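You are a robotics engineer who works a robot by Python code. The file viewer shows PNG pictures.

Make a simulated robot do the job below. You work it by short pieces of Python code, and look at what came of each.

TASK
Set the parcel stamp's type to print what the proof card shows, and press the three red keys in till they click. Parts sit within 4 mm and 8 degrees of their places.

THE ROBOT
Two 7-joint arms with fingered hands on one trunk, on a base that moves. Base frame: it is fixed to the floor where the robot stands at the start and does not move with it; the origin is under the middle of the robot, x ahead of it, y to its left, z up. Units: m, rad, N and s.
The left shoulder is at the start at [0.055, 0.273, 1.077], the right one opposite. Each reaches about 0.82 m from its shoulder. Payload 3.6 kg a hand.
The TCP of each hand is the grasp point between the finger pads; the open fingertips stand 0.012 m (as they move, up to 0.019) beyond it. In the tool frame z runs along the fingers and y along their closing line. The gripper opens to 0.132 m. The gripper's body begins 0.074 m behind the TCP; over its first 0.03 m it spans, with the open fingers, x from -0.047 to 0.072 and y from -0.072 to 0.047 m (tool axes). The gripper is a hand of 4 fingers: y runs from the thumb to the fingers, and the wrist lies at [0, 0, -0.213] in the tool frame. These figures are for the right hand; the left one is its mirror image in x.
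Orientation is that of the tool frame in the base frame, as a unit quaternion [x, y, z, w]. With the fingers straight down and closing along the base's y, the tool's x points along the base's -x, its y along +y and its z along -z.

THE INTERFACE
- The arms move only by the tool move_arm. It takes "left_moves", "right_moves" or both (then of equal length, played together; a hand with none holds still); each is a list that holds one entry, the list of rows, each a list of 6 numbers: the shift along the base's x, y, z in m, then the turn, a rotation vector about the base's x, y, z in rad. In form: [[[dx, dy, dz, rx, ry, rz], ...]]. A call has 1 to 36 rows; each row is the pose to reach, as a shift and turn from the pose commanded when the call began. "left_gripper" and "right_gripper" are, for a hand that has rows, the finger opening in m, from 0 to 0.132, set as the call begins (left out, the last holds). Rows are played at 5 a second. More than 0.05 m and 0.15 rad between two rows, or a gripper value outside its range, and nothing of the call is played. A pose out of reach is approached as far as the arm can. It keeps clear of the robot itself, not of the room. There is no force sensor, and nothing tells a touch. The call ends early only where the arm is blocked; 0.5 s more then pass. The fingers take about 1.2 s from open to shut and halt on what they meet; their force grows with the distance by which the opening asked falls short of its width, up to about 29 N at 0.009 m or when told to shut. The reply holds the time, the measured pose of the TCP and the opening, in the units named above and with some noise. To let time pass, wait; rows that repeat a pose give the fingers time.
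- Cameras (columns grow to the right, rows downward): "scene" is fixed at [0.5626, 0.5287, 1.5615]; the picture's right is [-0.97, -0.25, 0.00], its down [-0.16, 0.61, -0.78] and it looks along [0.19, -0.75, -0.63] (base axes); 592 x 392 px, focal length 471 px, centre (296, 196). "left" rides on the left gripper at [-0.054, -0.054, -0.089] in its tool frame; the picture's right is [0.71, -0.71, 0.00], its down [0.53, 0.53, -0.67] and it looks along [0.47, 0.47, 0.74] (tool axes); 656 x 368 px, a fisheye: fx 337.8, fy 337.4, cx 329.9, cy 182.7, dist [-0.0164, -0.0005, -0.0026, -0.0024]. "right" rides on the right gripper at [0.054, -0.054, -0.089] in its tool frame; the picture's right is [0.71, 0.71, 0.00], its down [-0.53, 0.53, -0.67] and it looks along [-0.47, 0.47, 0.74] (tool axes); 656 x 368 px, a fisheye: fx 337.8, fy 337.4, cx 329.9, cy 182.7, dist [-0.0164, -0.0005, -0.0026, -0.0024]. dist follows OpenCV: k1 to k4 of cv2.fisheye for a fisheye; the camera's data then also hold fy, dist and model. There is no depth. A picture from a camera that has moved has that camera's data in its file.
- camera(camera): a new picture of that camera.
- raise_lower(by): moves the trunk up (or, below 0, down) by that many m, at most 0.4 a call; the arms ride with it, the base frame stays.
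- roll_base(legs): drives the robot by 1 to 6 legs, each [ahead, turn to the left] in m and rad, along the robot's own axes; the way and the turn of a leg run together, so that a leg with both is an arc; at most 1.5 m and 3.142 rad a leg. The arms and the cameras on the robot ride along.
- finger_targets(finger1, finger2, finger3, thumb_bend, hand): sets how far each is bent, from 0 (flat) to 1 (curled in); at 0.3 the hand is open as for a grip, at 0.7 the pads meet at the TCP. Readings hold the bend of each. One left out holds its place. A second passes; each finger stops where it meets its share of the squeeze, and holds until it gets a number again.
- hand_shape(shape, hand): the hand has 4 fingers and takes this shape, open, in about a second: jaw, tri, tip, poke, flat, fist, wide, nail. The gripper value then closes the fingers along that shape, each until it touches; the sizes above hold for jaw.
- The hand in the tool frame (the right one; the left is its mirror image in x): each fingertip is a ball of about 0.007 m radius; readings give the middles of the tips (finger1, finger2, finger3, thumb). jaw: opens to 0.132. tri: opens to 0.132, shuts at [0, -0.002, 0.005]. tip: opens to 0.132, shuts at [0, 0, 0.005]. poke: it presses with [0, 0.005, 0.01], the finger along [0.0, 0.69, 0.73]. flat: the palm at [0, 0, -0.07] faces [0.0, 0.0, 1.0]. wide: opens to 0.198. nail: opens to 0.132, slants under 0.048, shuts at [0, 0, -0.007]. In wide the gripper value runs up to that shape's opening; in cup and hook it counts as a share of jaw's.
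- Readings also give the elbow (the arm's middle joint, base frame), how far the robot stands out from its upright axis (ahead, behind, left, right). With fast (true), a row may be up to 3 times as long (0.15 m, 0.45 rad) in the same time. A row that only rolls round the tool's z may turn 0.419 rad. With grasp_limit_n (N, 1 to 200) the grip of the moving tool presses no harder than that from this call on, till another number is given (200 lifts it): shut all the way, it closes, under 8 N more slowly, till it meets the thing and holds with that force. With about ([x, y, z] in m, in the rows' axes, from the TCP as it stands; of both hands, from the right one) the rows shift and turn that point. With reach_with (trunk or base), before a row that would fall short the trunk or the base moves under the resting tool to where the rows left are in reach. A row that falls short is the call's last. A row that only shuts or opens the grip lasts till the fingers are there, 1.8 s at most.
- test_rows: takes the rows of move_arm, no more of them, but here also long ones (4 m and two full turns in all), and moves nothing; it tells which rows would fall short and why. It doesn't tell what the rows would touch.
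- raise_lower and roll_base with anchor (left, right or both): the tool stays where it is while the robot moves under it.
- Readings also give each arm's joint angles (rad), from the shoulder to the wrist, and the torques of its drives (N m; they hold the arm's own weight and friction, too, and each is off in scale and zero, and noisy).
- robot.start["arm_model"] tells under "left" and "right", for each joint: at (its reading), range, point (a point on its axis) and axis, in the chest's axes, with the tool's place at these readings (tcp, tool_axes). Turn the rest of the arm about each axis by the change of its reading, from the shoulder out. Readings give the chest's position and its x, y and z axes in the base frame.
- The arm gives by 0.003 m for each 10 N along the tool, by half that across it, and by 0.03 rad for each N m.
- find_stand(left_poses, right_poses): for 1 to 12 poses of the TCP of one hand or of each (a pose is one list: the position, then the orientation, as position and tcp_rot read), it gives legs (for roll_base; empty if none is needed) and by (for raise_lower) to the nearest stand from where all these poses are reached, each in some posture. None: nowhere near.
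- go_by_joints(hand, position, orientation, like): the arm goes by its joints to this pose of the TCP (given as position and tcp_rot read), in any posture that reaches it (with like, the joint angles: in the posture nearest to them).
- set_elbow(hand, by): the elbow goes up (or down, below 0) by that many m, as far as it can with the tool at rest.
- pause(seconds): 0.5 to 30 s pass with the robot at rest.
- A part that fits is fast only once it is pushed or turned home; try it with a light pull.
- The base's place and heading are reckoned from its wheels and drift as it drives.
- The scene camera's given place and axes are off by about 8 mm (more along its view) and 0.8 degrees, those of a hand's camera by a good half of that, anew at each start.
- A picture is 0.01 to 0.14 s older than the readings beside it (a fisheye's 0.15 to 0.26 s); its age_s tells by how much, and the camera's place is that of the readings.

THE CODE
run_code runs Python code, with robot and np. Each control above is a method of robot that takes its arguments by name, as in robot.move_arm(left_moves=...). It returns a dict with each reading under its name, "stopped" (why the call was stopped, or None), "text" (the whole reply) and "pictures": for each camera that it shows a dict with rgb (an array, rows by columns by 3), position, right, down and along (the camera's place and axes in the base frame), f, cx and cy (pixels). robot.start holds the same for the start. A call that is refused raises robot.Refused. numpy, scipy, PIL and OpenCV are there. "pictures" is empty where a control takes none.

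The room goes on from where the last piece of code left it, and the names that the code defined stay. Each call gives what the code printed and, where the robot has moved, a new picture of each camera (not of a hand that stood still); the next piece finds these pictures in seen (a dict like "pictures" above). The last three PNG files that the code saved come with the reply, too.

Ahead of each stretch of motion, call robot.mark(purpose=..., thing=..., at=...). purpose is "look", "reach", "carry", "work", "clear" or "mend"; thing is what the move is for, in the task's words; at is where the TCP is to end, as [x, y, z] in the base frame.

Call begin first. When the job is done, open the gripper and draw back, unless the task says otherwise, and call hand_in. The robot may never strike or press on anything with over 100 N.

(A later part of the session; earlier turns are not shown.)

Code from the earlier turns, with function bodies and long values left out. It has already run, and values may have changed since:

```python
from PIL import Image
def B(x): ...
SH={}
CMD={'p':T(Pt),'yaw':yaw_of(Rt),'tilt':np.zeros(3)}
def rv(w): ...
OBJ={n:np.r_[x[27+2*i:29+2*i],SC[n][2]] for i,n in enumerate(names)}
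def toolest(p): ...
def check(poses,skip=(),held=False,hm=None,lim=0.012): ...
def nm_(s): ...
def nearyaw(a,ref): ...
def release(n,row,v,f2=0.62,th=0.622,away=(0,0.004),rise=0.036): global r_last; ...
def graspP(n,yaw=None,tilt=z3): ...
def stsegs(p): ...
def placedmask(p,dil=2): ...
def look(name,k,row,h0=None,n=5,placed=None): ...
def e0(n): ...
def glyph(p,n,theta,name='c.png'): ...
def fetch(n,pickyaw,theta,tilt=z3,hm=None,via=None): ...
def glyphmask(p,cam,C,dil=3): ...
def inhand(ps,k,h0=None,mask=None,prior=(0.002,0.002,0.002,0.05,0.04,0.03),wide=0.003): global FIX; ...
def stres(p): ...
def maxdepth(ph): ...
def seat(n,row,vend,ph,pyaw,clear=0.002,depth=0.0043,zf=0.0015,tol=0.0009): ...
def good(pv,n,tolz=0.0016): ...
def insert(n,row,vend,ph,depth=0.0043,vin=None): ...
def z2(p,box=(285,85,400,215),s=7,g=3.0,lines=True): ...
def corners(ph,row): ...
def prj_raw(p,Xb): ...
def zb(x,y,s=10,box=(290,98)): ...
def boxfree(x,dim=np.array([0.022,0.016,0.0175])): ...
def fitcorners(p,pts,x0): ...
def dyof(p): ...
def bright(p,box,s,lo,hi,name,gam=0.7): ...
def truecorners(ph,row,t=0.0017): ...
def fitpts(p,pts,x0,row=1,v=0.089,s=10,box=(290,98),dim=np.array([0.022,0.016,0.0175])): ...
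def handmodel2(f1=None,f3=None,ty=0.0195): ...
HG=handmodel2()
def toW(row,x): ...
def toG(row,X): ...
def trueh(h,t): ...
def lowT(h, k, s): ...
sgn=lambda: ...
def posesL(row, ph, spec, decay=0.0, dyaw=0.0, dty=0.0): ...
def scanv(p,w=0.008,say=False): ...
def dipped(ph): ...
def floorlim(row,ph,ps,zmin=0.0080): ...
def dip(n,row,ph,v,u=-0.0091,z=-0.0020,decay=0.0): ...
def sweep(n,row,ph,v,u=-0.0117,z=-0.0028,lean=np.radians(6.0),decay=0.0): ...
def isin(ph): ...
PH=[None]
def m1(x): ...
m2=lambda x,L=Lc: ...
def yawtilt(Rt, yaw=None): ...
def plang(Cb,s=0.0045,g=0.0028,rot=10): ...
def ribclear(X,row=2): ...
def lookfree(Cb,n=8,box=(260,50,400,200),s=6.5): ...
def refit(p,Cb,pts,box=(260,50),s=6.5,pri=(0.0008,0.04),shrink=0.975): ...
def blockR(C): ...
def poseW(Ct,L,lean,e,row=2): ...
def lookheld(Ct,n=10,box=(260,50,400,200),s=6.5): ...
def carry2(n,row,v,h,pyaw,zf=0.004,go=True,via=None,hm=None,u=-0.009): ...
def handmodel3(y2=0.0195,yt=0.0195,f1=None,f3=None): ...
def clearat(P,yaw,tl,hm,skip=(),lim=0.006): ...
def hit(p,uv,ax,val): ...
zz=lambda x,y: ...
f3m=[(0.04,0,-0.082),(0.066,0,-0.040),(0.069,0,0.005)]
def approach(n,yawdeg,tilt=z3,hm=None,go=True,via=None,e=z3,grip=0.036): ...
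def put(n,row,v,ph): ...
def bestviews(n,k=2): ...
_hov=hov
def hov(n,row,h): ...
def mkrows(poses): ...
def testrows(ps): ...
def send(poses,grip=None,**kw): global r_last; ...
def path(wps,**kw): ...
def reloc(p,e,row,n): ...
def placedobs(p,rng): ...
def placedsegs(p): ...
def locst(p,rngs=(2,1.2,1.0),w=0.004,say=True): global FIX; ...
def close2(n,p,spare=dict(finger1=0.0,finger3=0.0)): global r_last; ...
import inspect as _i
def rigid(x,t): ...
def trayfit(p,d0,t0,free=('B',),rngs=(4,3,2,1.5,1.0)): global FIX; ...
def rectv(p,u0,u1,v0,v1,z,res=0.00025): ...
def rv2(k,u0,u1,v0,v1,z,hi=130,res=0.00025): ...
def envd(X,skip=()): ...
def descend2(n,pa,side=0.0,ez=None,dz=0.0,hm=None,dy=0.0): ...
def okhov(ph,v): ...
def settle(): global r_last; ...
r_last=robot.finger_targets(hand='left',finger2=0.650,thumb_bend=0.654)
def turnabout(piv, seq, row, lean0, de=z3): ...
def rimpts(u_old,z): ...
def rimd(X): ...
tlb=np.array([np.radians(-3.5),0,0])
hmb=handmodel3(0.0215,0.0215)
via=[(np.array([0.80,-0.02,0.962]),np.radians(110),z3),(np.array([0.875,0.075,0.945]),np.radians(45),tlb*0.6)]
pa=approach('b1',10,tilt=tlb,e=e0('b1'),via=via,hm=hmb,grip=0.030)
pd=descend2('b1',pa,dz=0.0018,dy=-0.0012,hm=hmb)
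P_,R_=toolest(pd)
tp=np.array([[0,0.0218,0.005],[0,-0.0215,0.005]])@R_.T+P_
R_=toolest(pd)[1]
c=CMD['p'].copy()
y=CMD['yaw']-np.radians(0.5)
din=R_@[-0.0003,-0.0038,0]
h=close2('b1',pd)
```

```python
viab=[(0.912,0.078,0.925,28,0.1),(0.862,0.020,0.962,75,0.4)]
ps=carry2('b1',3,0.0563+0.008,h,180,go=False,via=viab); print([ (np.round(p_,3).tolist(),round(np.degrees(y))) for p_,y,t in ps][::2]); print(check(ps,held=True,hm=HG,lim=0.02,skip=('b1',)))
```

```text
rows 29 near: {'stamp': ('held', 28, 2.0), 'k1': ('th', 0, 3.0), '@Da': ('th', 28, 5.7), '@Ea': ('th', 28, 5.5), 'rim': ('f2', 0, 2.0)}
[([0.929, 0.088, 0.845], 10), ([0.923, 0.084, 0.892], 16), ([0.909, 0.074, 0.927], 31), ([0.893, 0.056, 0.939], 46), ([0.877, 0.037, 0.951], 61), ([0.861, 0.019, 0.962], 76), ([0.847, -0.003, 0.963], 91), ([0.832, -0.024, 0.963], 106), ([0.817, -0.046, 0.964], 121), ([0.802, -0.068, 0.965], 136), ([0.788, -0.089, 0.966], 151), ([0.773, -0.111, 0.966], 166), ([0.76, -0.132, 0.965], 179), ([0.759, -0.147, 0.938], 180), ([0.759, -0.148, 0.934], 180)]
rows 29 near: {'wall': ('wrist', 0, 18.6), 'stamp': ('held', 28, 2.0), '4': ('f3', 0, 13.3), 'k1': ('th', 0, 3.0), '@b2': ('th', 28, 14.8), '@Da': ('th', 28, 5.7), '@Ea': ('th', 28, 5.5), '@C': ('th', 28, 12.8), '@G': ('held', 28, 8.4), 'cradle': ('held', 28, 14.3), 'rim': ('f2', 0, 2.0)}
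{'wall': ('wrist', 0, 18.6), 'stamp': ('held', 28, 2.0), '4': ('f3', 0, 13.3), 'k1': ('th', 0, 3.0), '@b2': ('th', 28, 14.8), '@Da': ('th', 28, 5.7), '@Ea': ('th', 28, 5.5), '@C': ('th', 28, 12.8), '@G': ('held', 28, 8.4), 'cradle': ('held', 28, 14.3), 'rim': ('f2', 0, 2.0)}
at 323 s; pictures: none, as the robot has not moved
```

```python
def fresh(n,row,ph):
    if ph['d'][2]>0.0022: settle(); ph=hov(n,row,ph['h'])
    return ph
ph=fresh('b1',3,carry2('b1',3,0.0563+0.008,h,180,via=viab))
```

```text
rows 29 near: {'stamp': ('held', 28, 2.0), 'k1': ('th', 0, 3.0), '@Da': ('th', 28, 5.7), '@Ea': ('th', 28, 5.5), 'rim': ('f2', 0, 2.0)}
t 329.1 n 29 at [ 0.7591 -0.1477  0.9325] err mm [ 0.3 -0.1 -1.3] deg [-0.14  0.2  -0.03] gap 0.0873 
in hand mm [1.63 1.03 0.06] deg [ 1.92  1.14 -1.27] sd [0.27 0.26 0.45 0.72 0.34 0.32] rms 0.17 78
loc rms 0.32 466 sd [0.03 0.07 0.06] vis-cmd [ 1.26  0.9  -1.4 ] [-0.09  0.24 -0.12] | cam-cmd [ 1.4 -0.  -0.6] | tcp-cmd [ 0.3 -0.1 -1.3]
foot u,v,z mm [ 2.57 65.56  2.78] yaw 1.2 lean u,v [-9.43  1.23]
dy 0.37 near edge [-8.16 65.53  1.34] far edge [13.54 65.99  4.96] tips u,z [-14.1  11.8  16.3  15.8] tq [16.7  5.   6.1 -1.1 -0.1]
  G u,v,z [-0.1  41.39 -7.55] yaw -0.2 sd [0.37 0.63 0.82] rms 0.18 22
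at 329 s; pictures: scene, left, a.png
```

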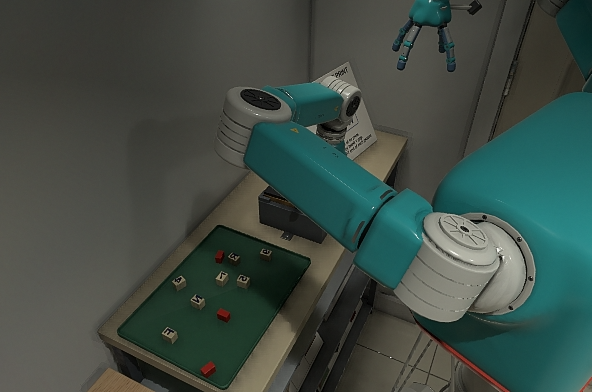

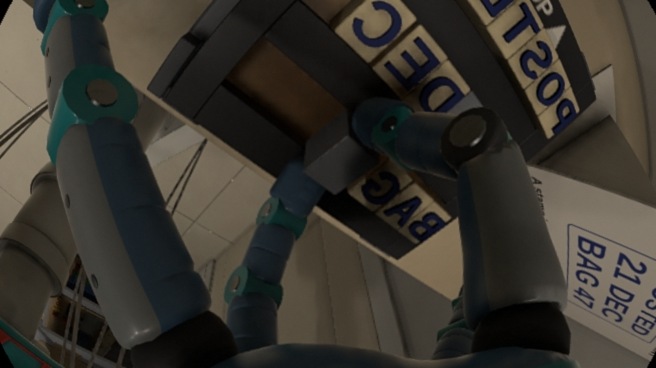

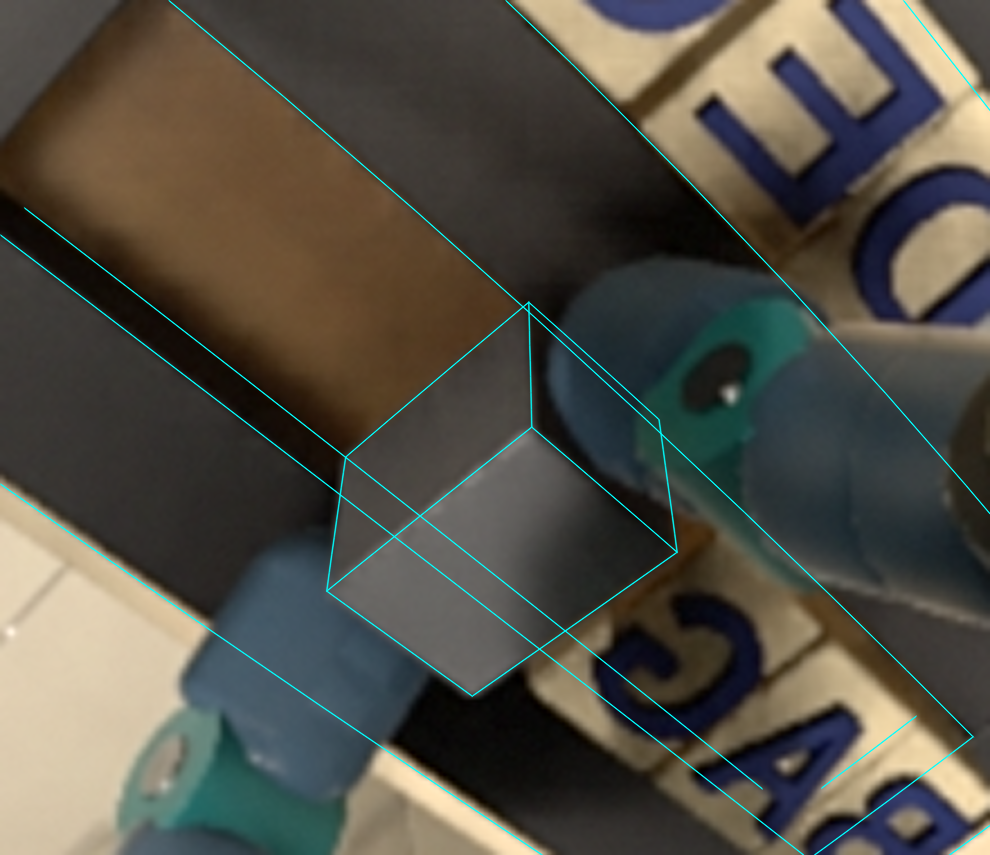

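```python
robot.mark(purpose='carry',thing='grey blank',at=[float(x) for x in B(CMD['p']+[-0.002,-0.009,-0.005])])
def sweep2(n,row,ph,v,u=-0.0114,z=-0.0042,lean=4.0,zmin=0.0080):
    L=ph['L']; dl=np.radians(lean)+np.arcsin(ph['ax'][0]); dl=float(np.clip(dl,-0.16,0.02)); z1=np.clip(L[2],-0.003,-0.0022)
    sp=[(L[0]+(u-L[0])*0.35,L[1]+(v-L[1])*0.6,z1,dl*0.1),(L[0]+(u-L[0])*0.9,v,z1,dl*0.35),(u-0.0002,v,(z1+z)/2,dl*0.75),(u+0.0002,v,z,dl*0.95),(u+0.0003,v,z,dl)]
    send(floorlim(row,ph,posesL(row,ph,sp,0.0,-ph['yw']*0.5),zmin)); q=hov(n,row,ph['h']); isin(q); return q
h0=ph['h'].copy(); ph=dip('b1',3,ph,0.0566+0.0018,decay=0.3); PH[0]=ph
if ph['L'][2]<-0.0003 and ph['L'][0]>-0.0112: ph=sweep2('b1',3,ph,0.0566); PH[0]=ph
```

```text
t 330.0 n 3 at [ 0.7594 -0.1538  0.9292] err mm [ 1.1  0.6 -0.7] deg [-0.16  0.28  0.03] gap 0.0873 
in hand mm [ 1.26  0.64 -0.6 ] deg [ 2.09  1.27 -1.53] sd [0.28 0.27 0.46 0.79 0.35 0.32] rms 0.19 77
loc rms 0.28 467 sd [0.03 0.06 0.06] vis-cmd [ 1.61  0.98 -1.17] [-0.01  0.42 -0.01] | cam-cmd [ 1.1 -0.5 -0.4] | tcp-cmd [ 1.1  0.6 -0.7]
foot u,v,z mm [ 2.66 59.13 -0.09] yaw 0.61 lean u,v [-9.41  1.42]
dy -0.07 near edge [-8.12 59.13 -1.68] far edge [13.58 59.36  1.93] tips u,z [-14.3   8.3  16.1  12.2] tq [16.7  5.6  6.  -1.2 -0.1]
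  G u,v,z [-0.12 41.13 -7.7 ] yaw -0.1 sd [0.47 0.8  0.99] rms 0.08 14
t 331.5 n 5 at [ 0.7576 -0.1576  0.9279] err mm [ 0.6 -0.6 -0.3] deg [-0.14 -0.04 -0.03] gap 0.0873 
in hand mm [ 1.66  1.31 -0.56] deg [ 6.93  0.96 -2.07] sd [0.21 0.19 0.33 0.39 0.32 0.31] rms 0.22 85
loc rms 0.24 455 sd [0.03 0.06 0.05] vis-cmd [0.73 0.67 0.44] [-0.19 -0.01 -0.09] | cam-cmd [ 0.9 -0.7  0.7] | tcp-cmd [ 0.6 -0.6 -0.3]
foot u,v,z mm [-0.19 55.86 -0.22] yaw 0.82 lean u,v [-9.23  1.23]
dy -0.25 near edge [-10.96  55.81  -1.78] far edge [10.75 56.12  1.76] tips u,z [-18.   10.   13.3  13.1] tq [15.   5.   5.8 -0.3  0.5]
face -11.25 IN
at 331 s; pictures: scene, left, a.png
```

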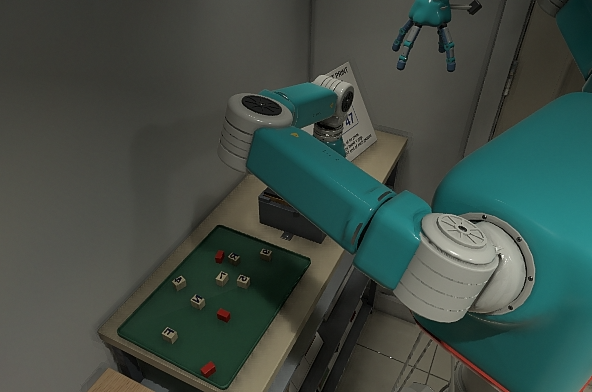

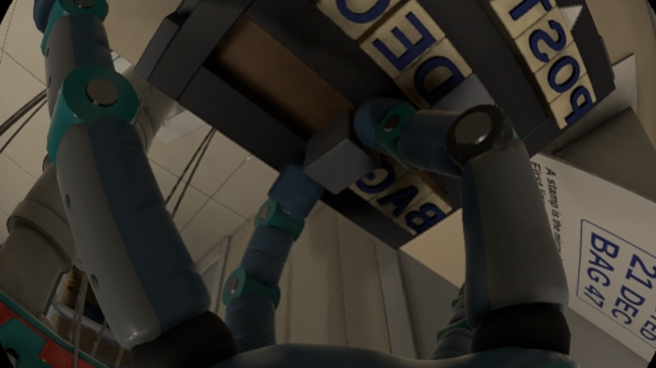

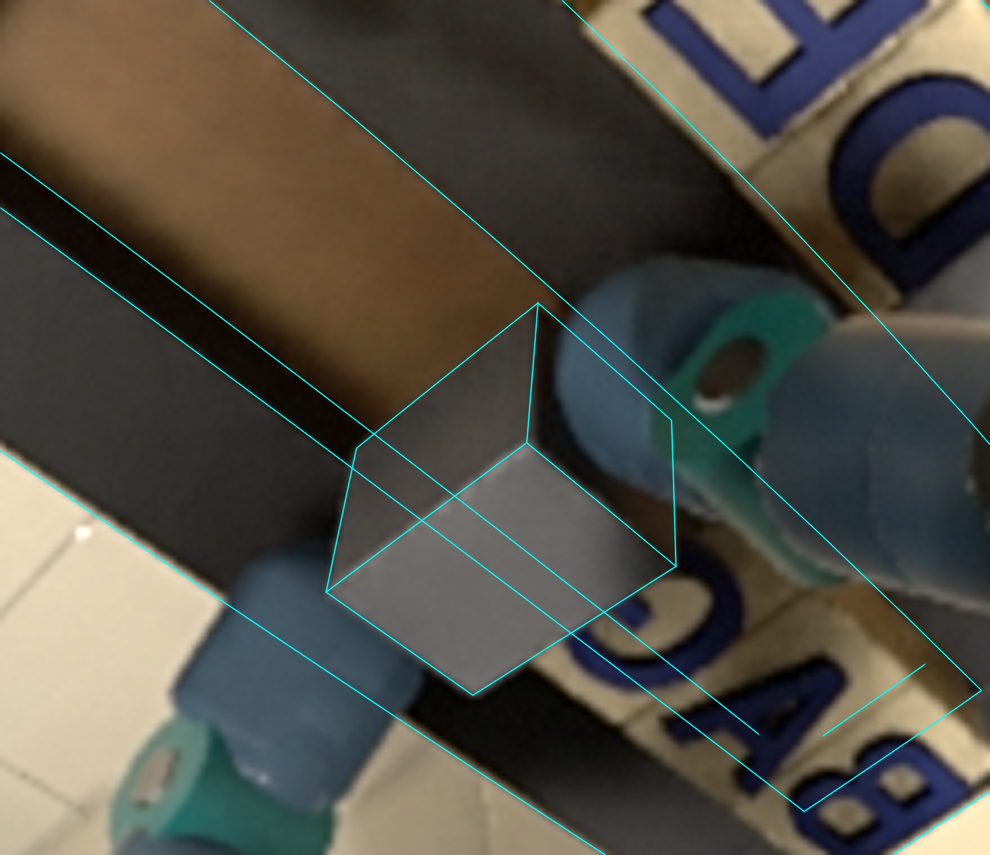

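```python
L=ph['L']; dl=np.radians(3.5)+np.arcsin(ph['ax'][0]); v=0.0562; u=L[0]
sp=[(u,v,L[2]-0.0004,dl*0.35),(u,v,L[2]-0.0008,dl*0.8),(u+0.0001,v,-0.0034,dl),(u+0.0003,v,-0.0040,dl)]
ps=floorlim(3,ph,posesL(3,ph,sp,0.0,-ph['yw']*0.6),0.0082); check(ps,hm=HG,lim=0.003); send(ps); settle(); ph=hov('b1',3,ph['h']); PH[0]=ph; isin(ph); print(r_last['left_fingertips'])
```

```text
rows 4 near: {'stamp': ('th', 3, -1.8), '@b2': ('th', 3, 2.7), '@Da': ('th', 3, -1.3), '@Ea': ('th', 3, 2.2), '@G': ('th', 0, 2.6)}
t 332.7 n 4 at [ 0.7591 -0.1563  0.9274] err mm [-0.   0.5  2.4] deg [ 0.19 -0.07  0.12] gap 0.0879 
in hand mm [1.3  0.59 0.86] deg [ 5.29  0.48 -2.26] sd [0.21 0.21 0.35 0.54 0.32 0.32] rms 0.24 75
loc rms 0.23 425 sd [0.04 0.06 0.05] vis-cmd [0.36 0.36 3.27] [ 0.06 -0.19  0.06] | cam-cmd [ 0.4 -0.4  4.8] | tcp-cmd [-0.2  0.5  2.4]
foot u,v,z mm [ 0.06 56.38 -2.2 ] yaw 0.57 lean u,v [-2.05  0.37]
dy 0.14 near edge [-10.82  56.37  -2.39] far edge [11.16 56.59 -1.61] tips u,z [-15.5  11.   15.1   8.6] tq [13.3  4.1  3.8 -0.2  0.3]
  G u,v,z [-0.05 40.53 -7.46] yaw 0.3 sd [0.52 0.65 0.75] rms 0.18 12
face -10.91 IN
[[-0.1001, 0.0001, -0.0127], [-0.0004, 0.0153, 0.0059], [0.0984, -0.0005, -0.0105], [-0.0004, -0.0154, 0.0066]]
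at 333 s; pictures: scene, left, a.png
```

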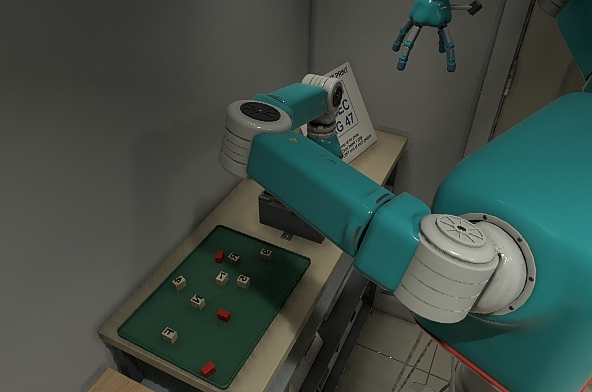

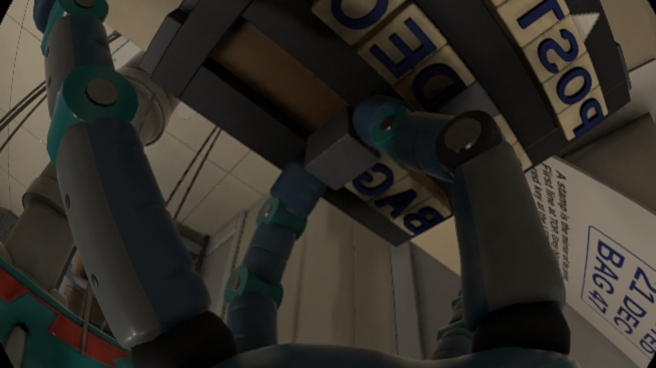

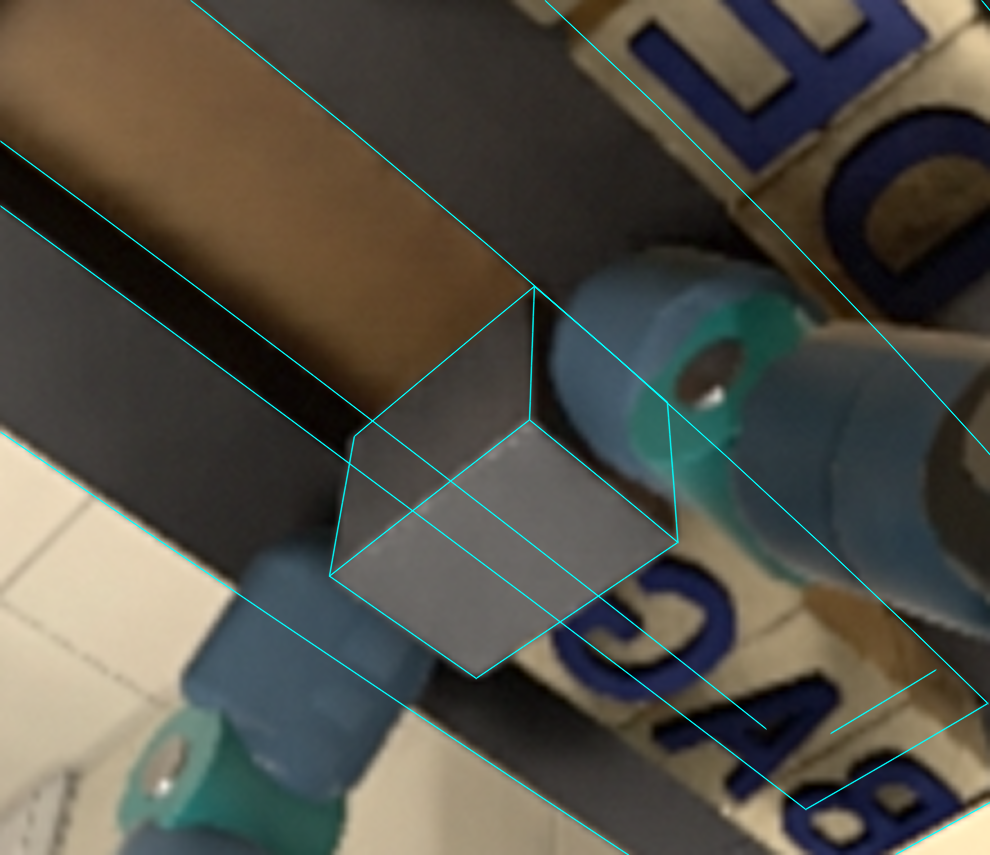

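```python
P_,R_=toolest(ph); piv=toW(3,ph['Hi']); Hi=ph['Hi']; e=P_-CMD['p']; de=np.array([0.0005,0.0004,0.0004])-e
seq=[((Hi[0]-0.0001,Hi[1]-0.0002,Hi[2]),4.0),((Hi[0]-0.0002,Hi[1]-0.0003,Hi[2]-0.0002),5.7),((Hi[0]-0.0002,Hi[1]-0.0003,Hi[2]-0.0003),6.0)]
ps=turnabout(piv,seq,3,2.0,de); print([(np.round(toG(3,p_)*1e3,1).tolist(),np.round(np.degrees(t_),1).tolist()) for p_,y_,t_ in ps],np.round(toG(3,CMD['p'])*1e3,1)); check(ps,hm=HG,lim=0.003)
send(ps); settle(); ph=hov('b1',3,ph['h']); PH[0]=ph; isin(ph); print(r_last['left_fingertips'])
```

```text
[([-1.1, 57.2, 15.2], [-1.4, -0.1, -0.0]), ([-1.7, 57.1, 14.7], [0.3, -0.1, -0.0]), ([-1.8, 57.1, 14.5], [0.6, -0.1, -0.0])] [-0.2 57.4 12.8]
rows 3 near: {'stamp': ('th', 0, -0.2), '@Da': ('th', 0, 0.4), '@G': ('th', 2, 2.3)}
t 334.3 n 3 at [ 0.7569 -0.1583  0.9258] err mm [-0.7 -1.1 -0.9] deg [-0.08  0.25  0.21] gap 0.0866 
in hand mm [ 1.36  3.35 -0.11] deg [11.59 -1.84 -1.91] sd [0.19 0.17 0.29 0.3  0.3  0.25] rms 0.23 99
loc rms 0.24 424 sd [0.03 0.06 0.05] vis-cmd [ 1.69 -0.21  0.45] [-0.14  0.03  0.04] | cam-cmd [ 1.5 -0.7  0.7] | tcp-cmd [ 1.3  0.1 -0.3]
foot u,v,z mm [ 0.18 56.1  -1.97] yaw 0.04 lean u,v [-12.06  -1.64]
dy 1.56 near edge [-9.85 56.88 -2.84] far edge [11.66 56.9   1.79] tips u,z [-16.7   8.5  15.4  10. ] tq [16.3  5.3  6.4 -0.3  0.3]
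face -10.46 CHECK
[[-0.1001, 0.0001, -0.0127], [-0.0003, 0.0167, 0.0063], [0.0984, -0.0005, -0.0105], [0.0002, -0.0155, 0.0051]]
at 335 s; pictures: scene, left, a.png
```

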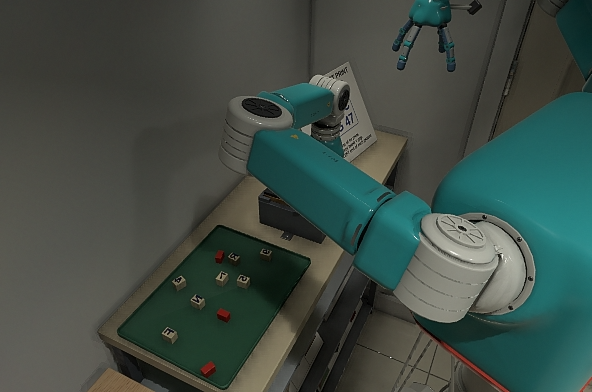

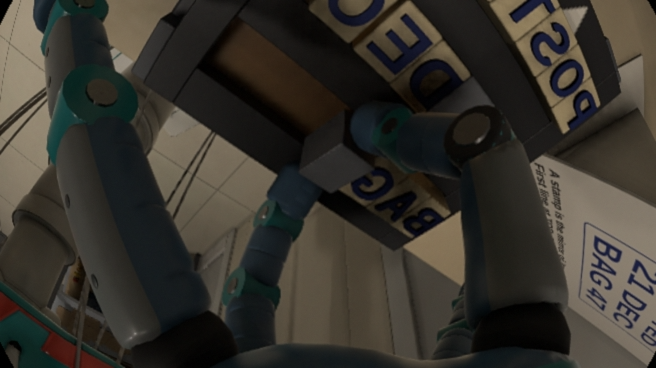

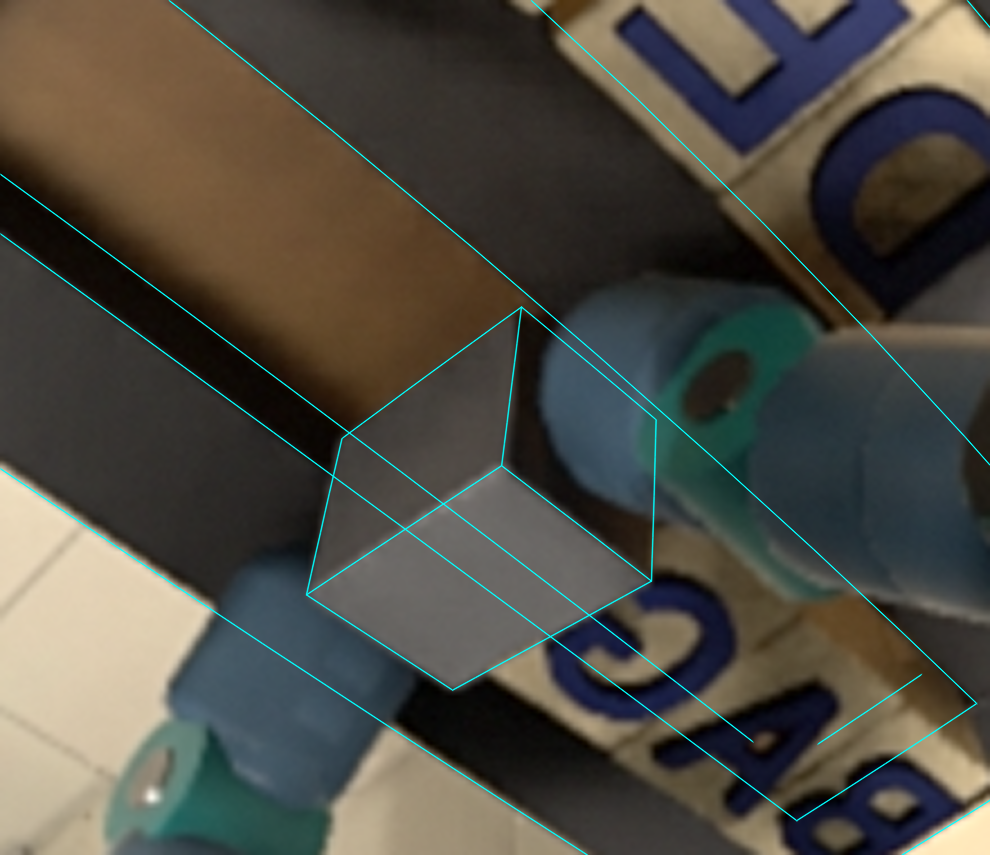

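```python
ks=[k for k in SH if k[0]=='H'][-5:]; ims=[]
for k in ks:
    q=SH[k]; P_,R_=toolest(q); y_,t_=yawtilt(R_); hh=q['h']; ax=rv(hh[3:])@[0,0,1]; yc=(hh[:3]+ax*(0.0055-hh[2])/ax[2])[1]-0.0005
    print(k,'tool',np.round(toG(3,P_)*1e3,1),np.round(np.degrees(t_),1),'yc',round(yc*1e3,2),clearat(P_,y_,t_,handmodel3(0.0155+yc,0.0155-yc),('b1',),0.005), np.round(q['read']['left_joint torques'][:3],1))
    ims.append(bright(q,(255,70,505,240),2.4,0,120,'a.png'))
ims.append(ims[0]*0); Image.fromarray(np.concatenate([np.concatenate(ims[i:i+2],1) for i in (0,2,4)],0)).save('a.png')
bright(SH[ks[-1]],(290,90,400,205),9,5,80,'b.png');
```

```text
H156 tool [ 0.7 67.6 20.1] [ 7.6  0.1 -0. ] yc 0.34 {} [16.7  5.   6.1]
H157 tool [ 0.5 60.8 16.6] [7.4 0.  0. ] yc -0.09 {'stamp': ('f2', 3.0)} [16.7  5.6  6. ]
H158 tool [-1.6 57.9 16.4] [ 2.4  0.2 -0. ] yc 0.07 {'stamp': ('f2', 4.2), '@G': ('th', 2.5)} [15.   5.   5.8]
H159 tool [ 0.1 57.8 16. ] [-3.2 -0.1  0. ] yc -0.34 {'stamp': ('th', 3.5), '@Da': ('th', 4.2), '@G': ('th', 2.4)} [13.3  4.1  3.8]
H160 tool [-0.1 56.9 15. ] [0.5 0.  0. ] yc 1.7 {'stamp': ('f2', 3.2), '@G': ('th', 0.8)} [16.3  5.3  6.4]
at 335 s; pictures: a.png, b.png
```

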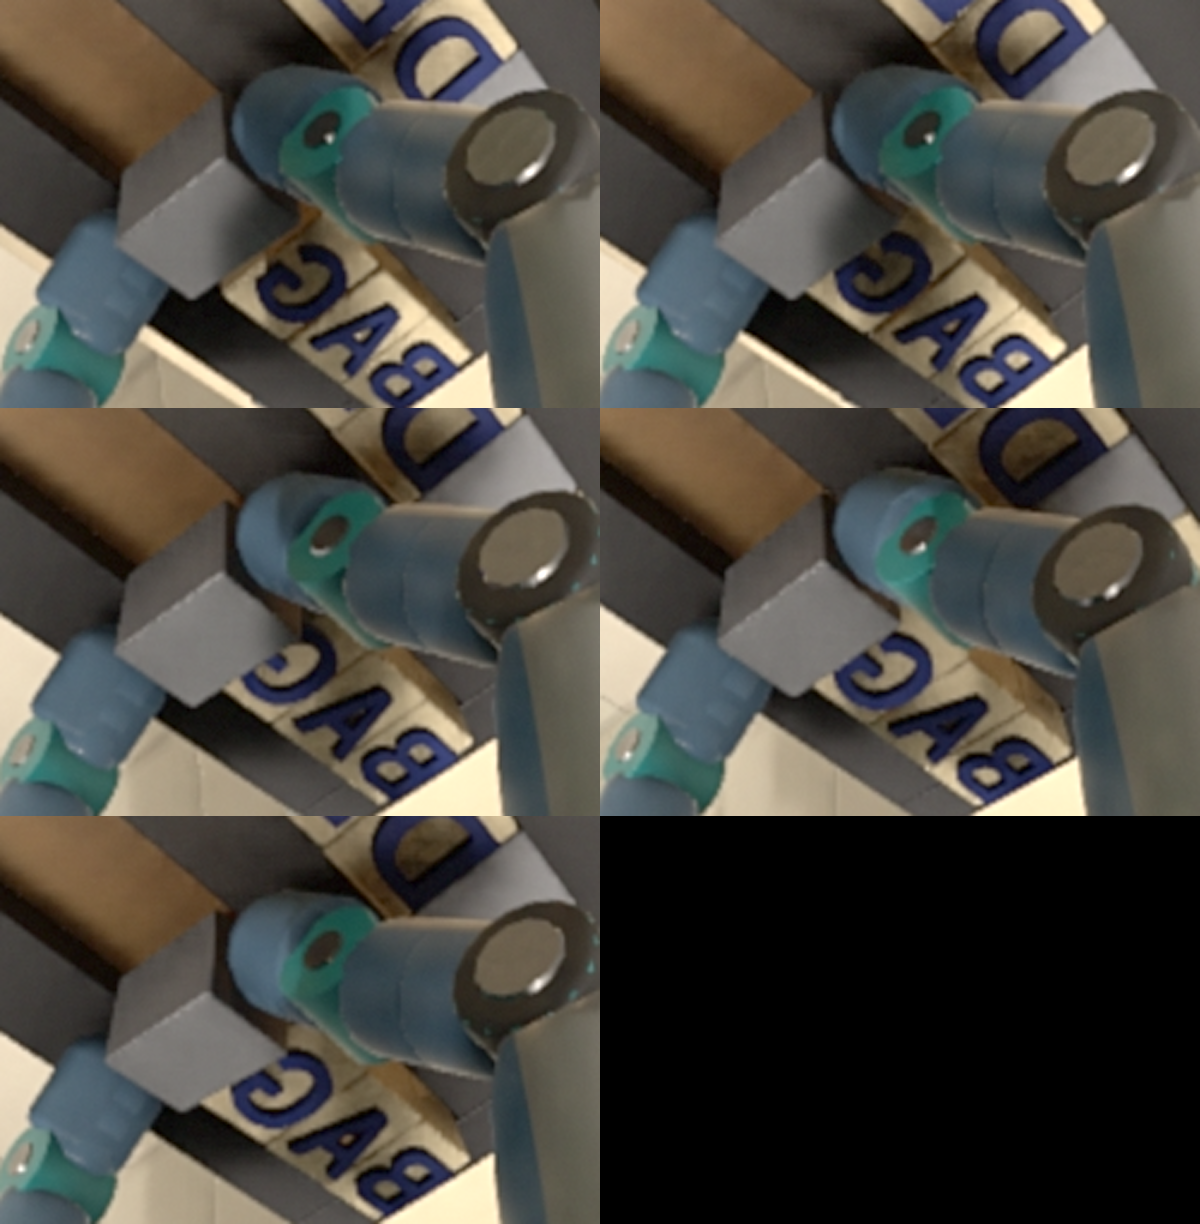

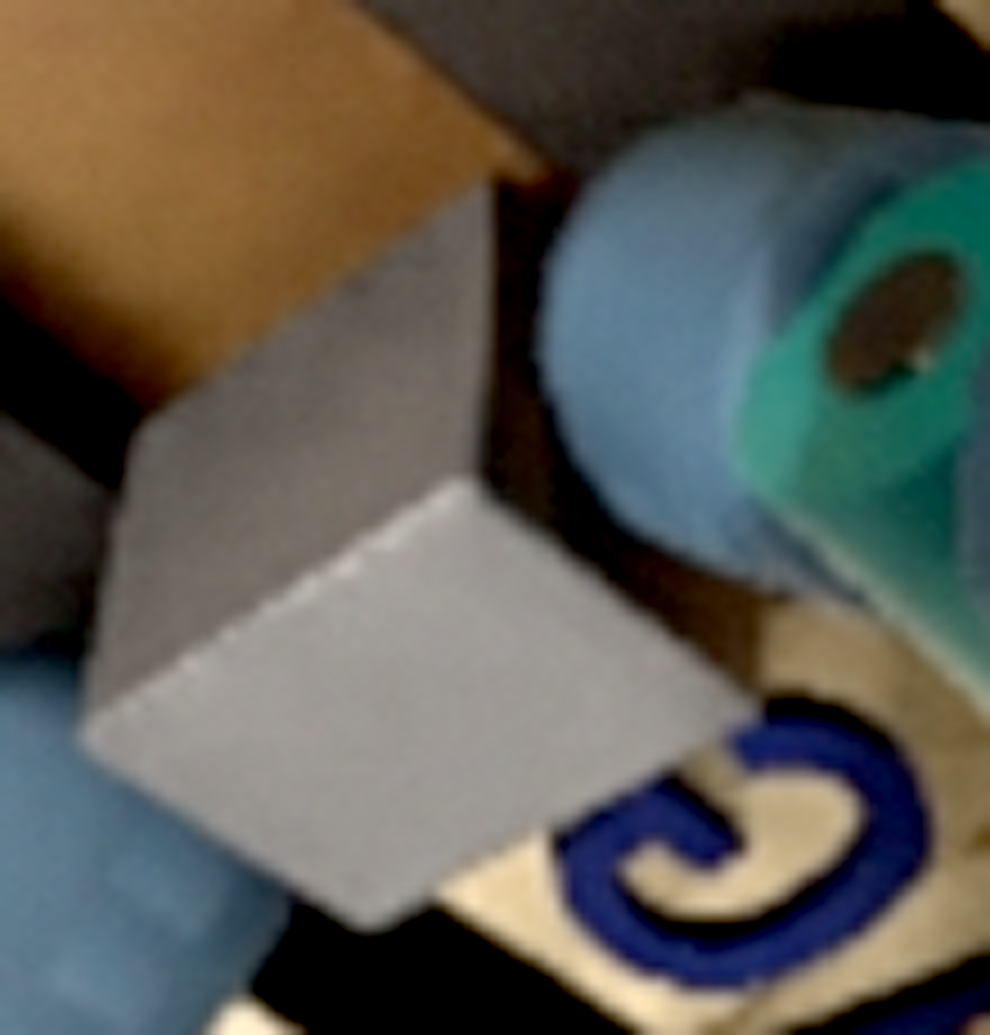

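```python
c=CMD['p'].copy(); tl=CMD['tilt'].copy(); y=CMD['yaw']
ps=[(c+np.array([0.0003,0.0003,-0.0016])*s,y,tl+np.array([-np.radians(1.2),0,0])*s) for s in (0.6,1.0)]
send(ps); settle(); ph=_hov('b1',3,ph['h'],0.0004); PH[0]=ph; isin(ph); print(r_last['left_fingertips']); bright(ph,(290,90,400,205),9,5,80,'b.png');
```

```text
t 335.7 n 2 at [ 0.7585 -0.1577  0.9255] err mm [ 0.6 -0.8  0.4] deg [-0.12  0.1   0.05] gap 0.0876 
in hand mm [ 0.85  2.42 -0.43] deg [ 9.63  0.43 -2.37] sd [0.18 0.15 0.28 0.32 0.29 0.24] rms 0.2 99
loc rms 0.24 447 sd [0.03 0.06 0.04] vis-cmd [1.82 0.   1.01] [-0.21  0.04  0.1 ] | cam-cmd [ 1.2 -0.8  2. ] | tcp-cmd [ 0.8 -0.6  0.7]
foot u,v,z mm [ 0.6  56.42 -2.81] yaw 0.78 lean u,v [-8.92  0.58]
dy 0.86 near edge [-10.27  56.27  -4.52] far edge [11.46 56.57 -1.1 ] tips u,z [-16.6   8.5  15.9   9.4] tq [15.2  4.4  5.3  0.4  0.4]
  G u,v,z [-0.04 40.5  -7.55] yaw 0.7 sd [0.52 0.67 0.78] rms 0.05 14
face -10.98 CHECK
[[-0.1001, 0.0001, -0.0127], [-0.0004, 0.0169, 0.0056], [0.0984, -0.0005, -0.0105], [-0.0004, -0.0156, 0.0043]]
at 336 s; pictures: scene, a.png, b.png
```

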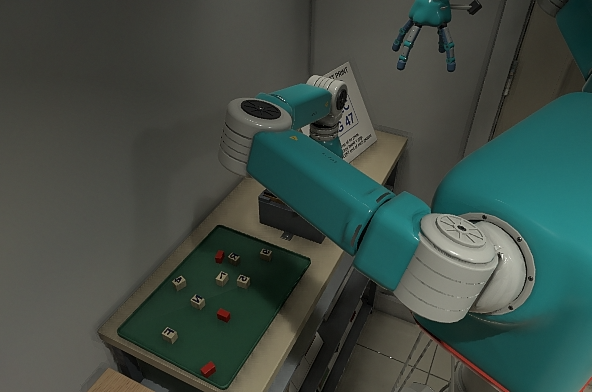

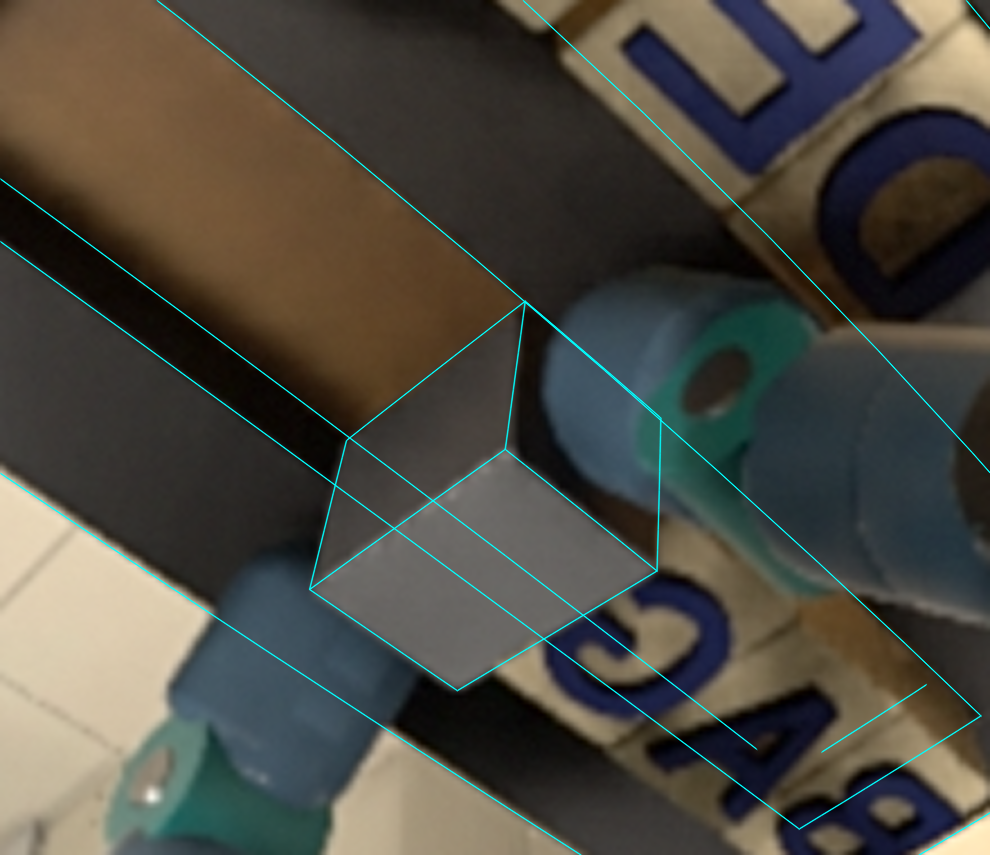

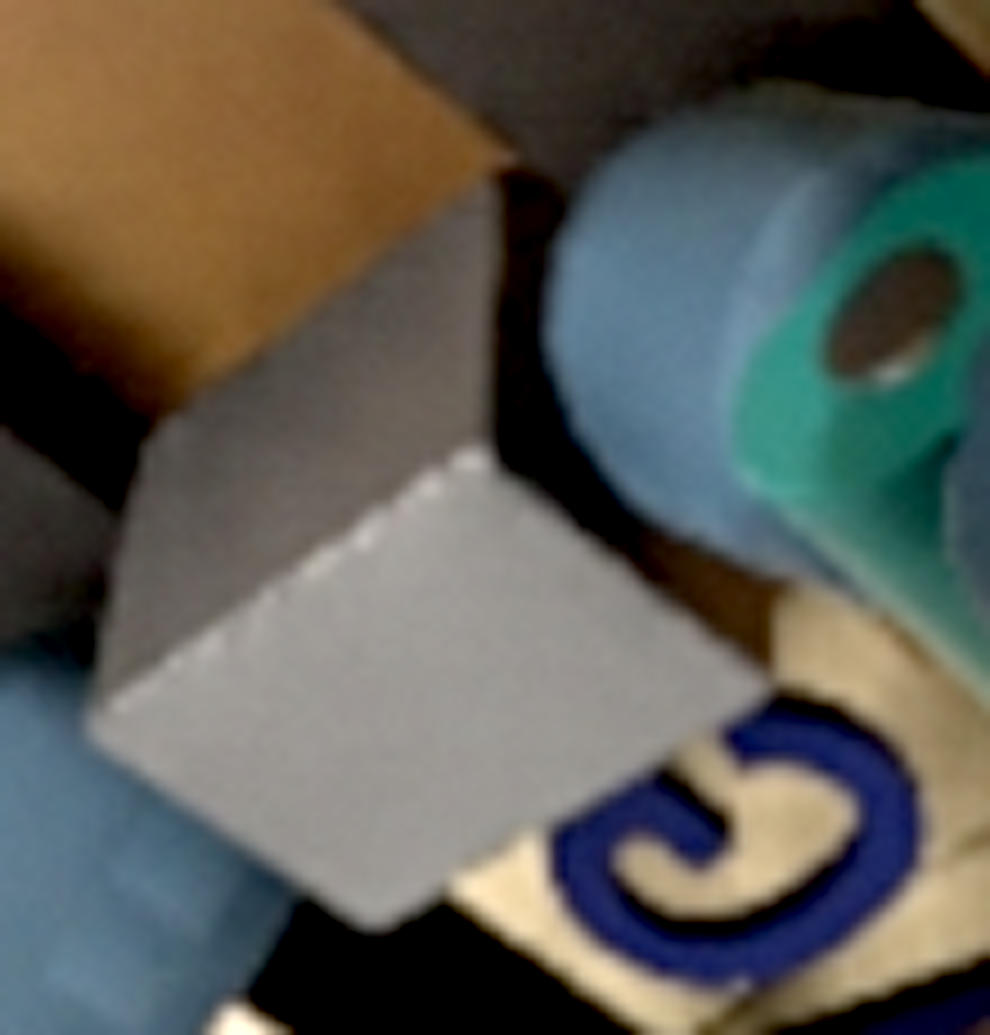

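```python
pv=release('b1',3,0.0564,f2=0.624,th=0.626,away=(-0.001,0.004)); print(r_last['left_fingertips'])
```

```text
tips [-0.0004, 0.0143, 0.0061] [0.0, -0.0197, 0.0057]
t 338.5 n 4 at [ 0.7581 -0.1534  0.9618] err mm [ 1.2 -0.5  0.7] deg [-0.05  0.19  0.05] gap 0.0875 
loc rms 0.23 484 sd [0.06 0.07 0.07] vis-cmd [-0.21 -0.84 -2.22] [-0.08  0.16 -0.  ] | cam-cmd [-0.4 -1.1  0.2] | tcp-cmd [ 1.2 -0.5  0.7]
  C u,v,z [ 0.1  90.17 -7.97] yaw 0.2 sd [0.25 0.44 1.78] rms 0.12 15
  Ea u,v,z [-0.11 72.21 -8.43] yaw 0.9 sd [0.05 0.14 0.4 ] rms 0.34 43
  Da u,v,z [ 0.34 56.67 -7.64] yaw 0.4 sd [0.04 0.18 0.34] rms 0.35 42
  b2 u,v,z [ 0.09 39.78 -7.38] yaw 0.2 sd [0.04 0.23 0.37] rms 0.25 51
  b1 u,v,z [-0.49 56.58 -8.04] yaw 0.1 sd [0.22 0.22 0.51] rms 0.17 44
  S u,v,z [ 0.43 39.81 -9.56] yaw -0.0 sd [0.15 0.3  0.54] rms 0.31 33
  G u,v,z [-0.08 41.   -7.72] yaw -0.1 sd [0.49 0.56 1.05] rms 0.09 17
  1 u,v,z [ 0.08 23.91 -7.45] yaw 0.2 sd [0.07 0.6  0.93] rms 0.09 23
  O u,v,z [ 0.46 24.32 -8.58] yaw 0.8 sd [0.15 0.34 0.49] rms 0.3 41
  A u,v,z [-0.16 25.49 -7.57] yaw -1.4 sd [0.48 0.71 1.03] rms 0.11 12
  P u,v,z [ 0.3   7.94 -8.14] yaw 0.2 sd [0.16 0.46 0.53] rms 0.44 38
  B u,v,z [-0.2   8.14 -7.45] yaw 0.2 sd [0.44 0.8  0.95] rms 0.18 15
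[[-0.1001, 0.0001, -0.0127], [0.0001, 0.0196, 0.0063], [0.0984, -0.0005, -0.0105], [-0.0005, -0.0172, 0.0061]]
at 339 s; pictures: scene, left, a.png
```

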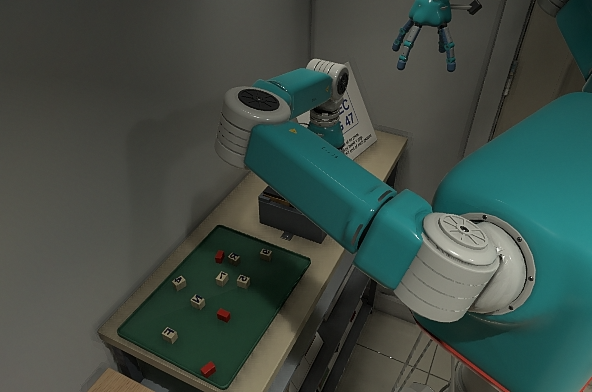

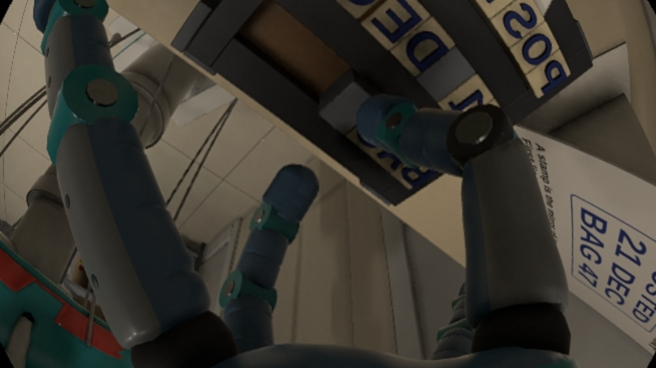

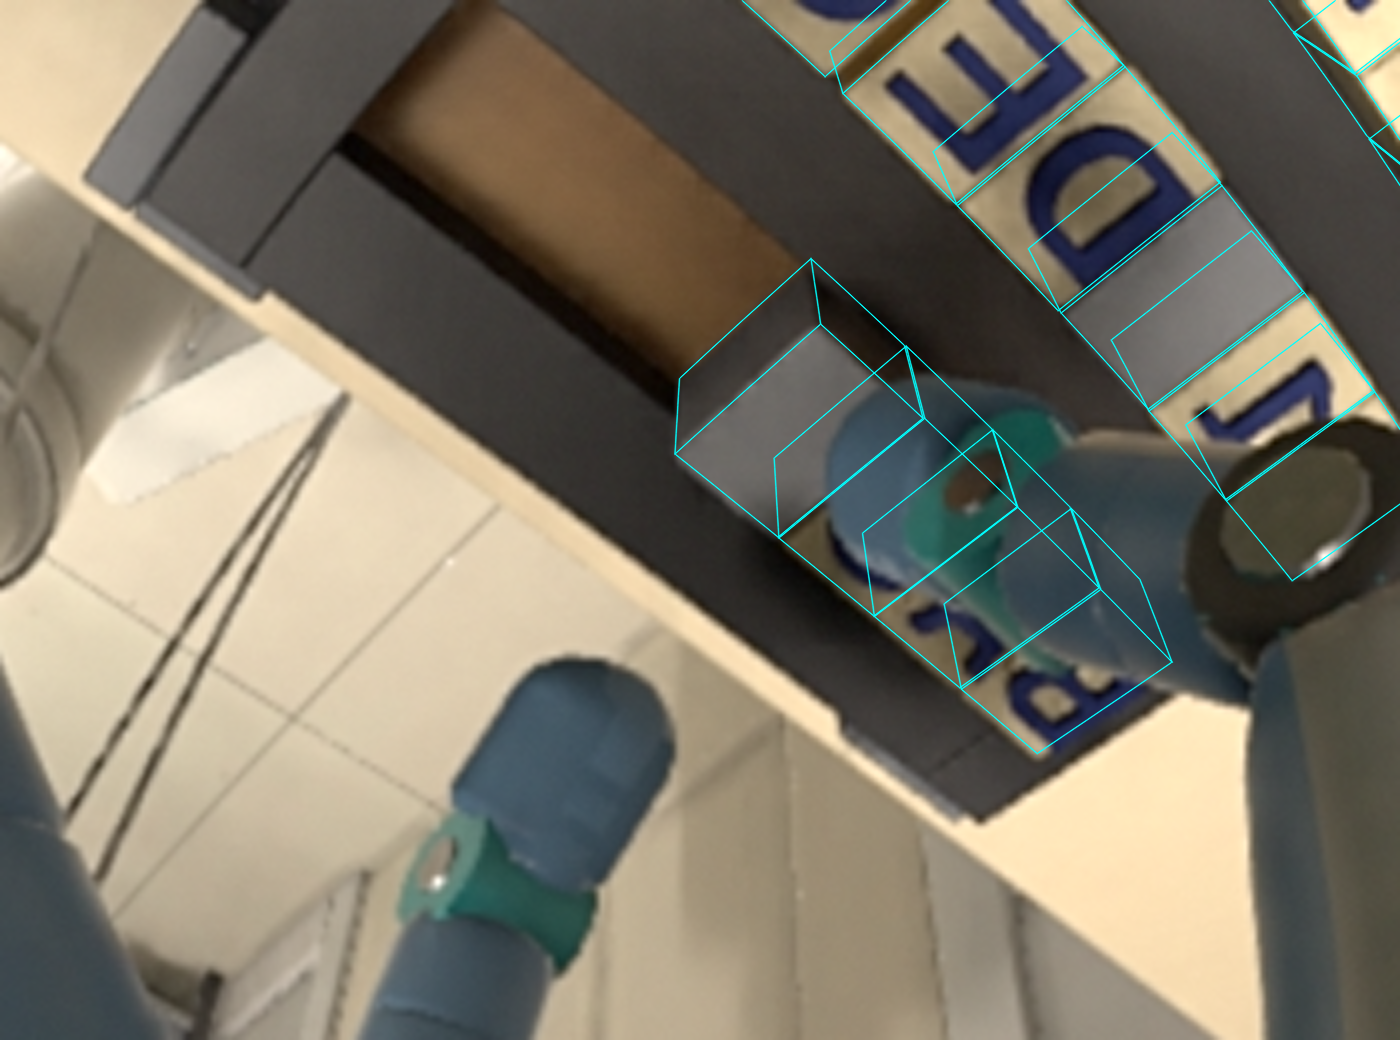

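```python
print(good(pv,'b1'))
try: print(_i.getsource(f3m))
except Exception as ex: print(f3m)
print(OBJ['4'],np.degrees(OBJ['4'][2]))
for k in SH:
    rd=SH[k].get('read')
    if rd and (0.1<rd['left_bend'][0] or 0.1<rd['left_bend'][2]) and k[0] in 'AG': print(k,rd['left_bend'],rd['left_fingertips'][0],rd['left_fingertips'][2],np.round(SH[k]['cmd']['p'],3),np.round(np.degrees(SH[k]['cmd']['yaw'])),np.round(np.degrees(SH[k]['cmd']['tilt']),1))
```

```text
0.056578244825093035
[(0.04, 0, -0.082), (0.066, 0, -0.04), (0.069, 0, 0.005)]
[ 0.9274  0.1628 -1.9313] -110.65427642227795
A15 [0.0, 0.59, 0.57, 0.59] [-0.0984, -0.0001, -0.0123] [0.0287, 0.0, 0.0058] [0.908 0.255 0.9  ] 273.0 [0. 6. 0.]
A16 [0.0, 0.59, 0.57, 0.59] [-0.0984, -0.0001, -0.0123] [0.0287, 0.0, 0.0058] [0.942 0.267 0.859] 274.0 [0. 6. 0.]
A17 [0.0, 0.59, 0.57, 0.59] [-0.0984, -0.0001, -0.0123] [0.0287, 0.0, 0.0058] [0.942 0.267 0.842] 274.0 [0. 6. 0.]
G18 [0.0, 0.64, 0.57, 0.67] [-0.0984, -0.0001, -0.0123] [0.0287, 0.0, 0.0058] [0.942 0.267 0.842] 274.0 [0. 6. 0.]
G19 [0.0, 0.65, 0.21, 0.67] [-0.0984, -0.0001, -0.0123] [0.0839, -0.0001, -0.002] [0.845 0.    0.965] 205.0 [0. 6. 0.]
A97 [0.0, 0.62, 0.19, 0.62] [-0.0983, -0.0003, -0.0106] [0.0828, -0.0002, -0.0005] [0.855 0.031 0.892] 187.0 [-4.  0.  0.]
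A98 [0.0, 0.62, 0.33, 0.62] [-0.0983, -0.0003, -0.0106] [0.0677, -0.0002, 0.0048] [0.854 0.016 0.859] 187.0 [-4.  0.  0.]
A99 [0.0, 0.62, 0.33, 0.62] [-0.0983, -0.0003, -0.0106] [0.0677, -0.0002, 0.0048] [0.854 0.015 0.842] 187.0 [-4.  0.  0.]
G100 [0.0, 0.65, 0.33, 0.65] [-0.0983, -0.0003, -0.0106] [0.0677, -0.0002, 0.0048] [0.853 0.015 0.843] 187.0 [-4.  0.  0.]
at 339 s; pictures: none, as the robot has not moved
```

```python
GD=0.0024
f1h=[(-0.04,0,-0.082),(-0.059,0,-0.037),(-0.0485,0,0.005)]; hm4=handmodel3(0.0245,0.0245,f1=f1h); HG4=handmodel2(f1=f1h,ty=0.0165)
tl4=np.array([0,np.radians(-2.5),0])
ps=approach('4',70,tilt=tl4,go=False,e=e0('4'),hm=hm4); print([ (np.round(p_,3).tolist(),round(np.degrees(y))) for p_,y,t in ps][::2]); testrows(ps)
yaw=nearyaw(OBJ['4'][2],np.radians(70)); print(clearat(graspP('4',yaw,tl4),yaw,tl4,hm4,('4',),0.02))
```

```text
4 yaw 69.3 q7 -1.0
rows 18 near: {'wall': ('f1', 15, 14.0)}
at grasp {'rim': ('f1', 7.2)}
[([0.758, -0.149, 0.961], 177), ([0.776, -0.106, 0.96], 163), ([0.795, -0.056, 0.958], 148), ([0.815, -0.007, 0.957], 132), ([0.835, 0.043, 0.956], 117), ([0.862, 0.084, 0.941], 101), ([0.894, 0.12, 0.919], 86), ([0.924, 0.154, 0.895], 71), ([0.927, 0.158, 0.864], 69)]
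every row is in reach
left fingertips at the last pose, as now bent (base frame): [[1.025, -0.078, 0.88], [0.951, -0.009, 0.856], [0.857, 0.026, 0.869], [0.932, -0.04, 0.856]]
{'wall': ('f1', 14.5), 'N': ('f3', 15.7), 'k2': ('f3', 14.0), 'rim': ('f1', 7.2)}
at 339 s; pictures: scene
```

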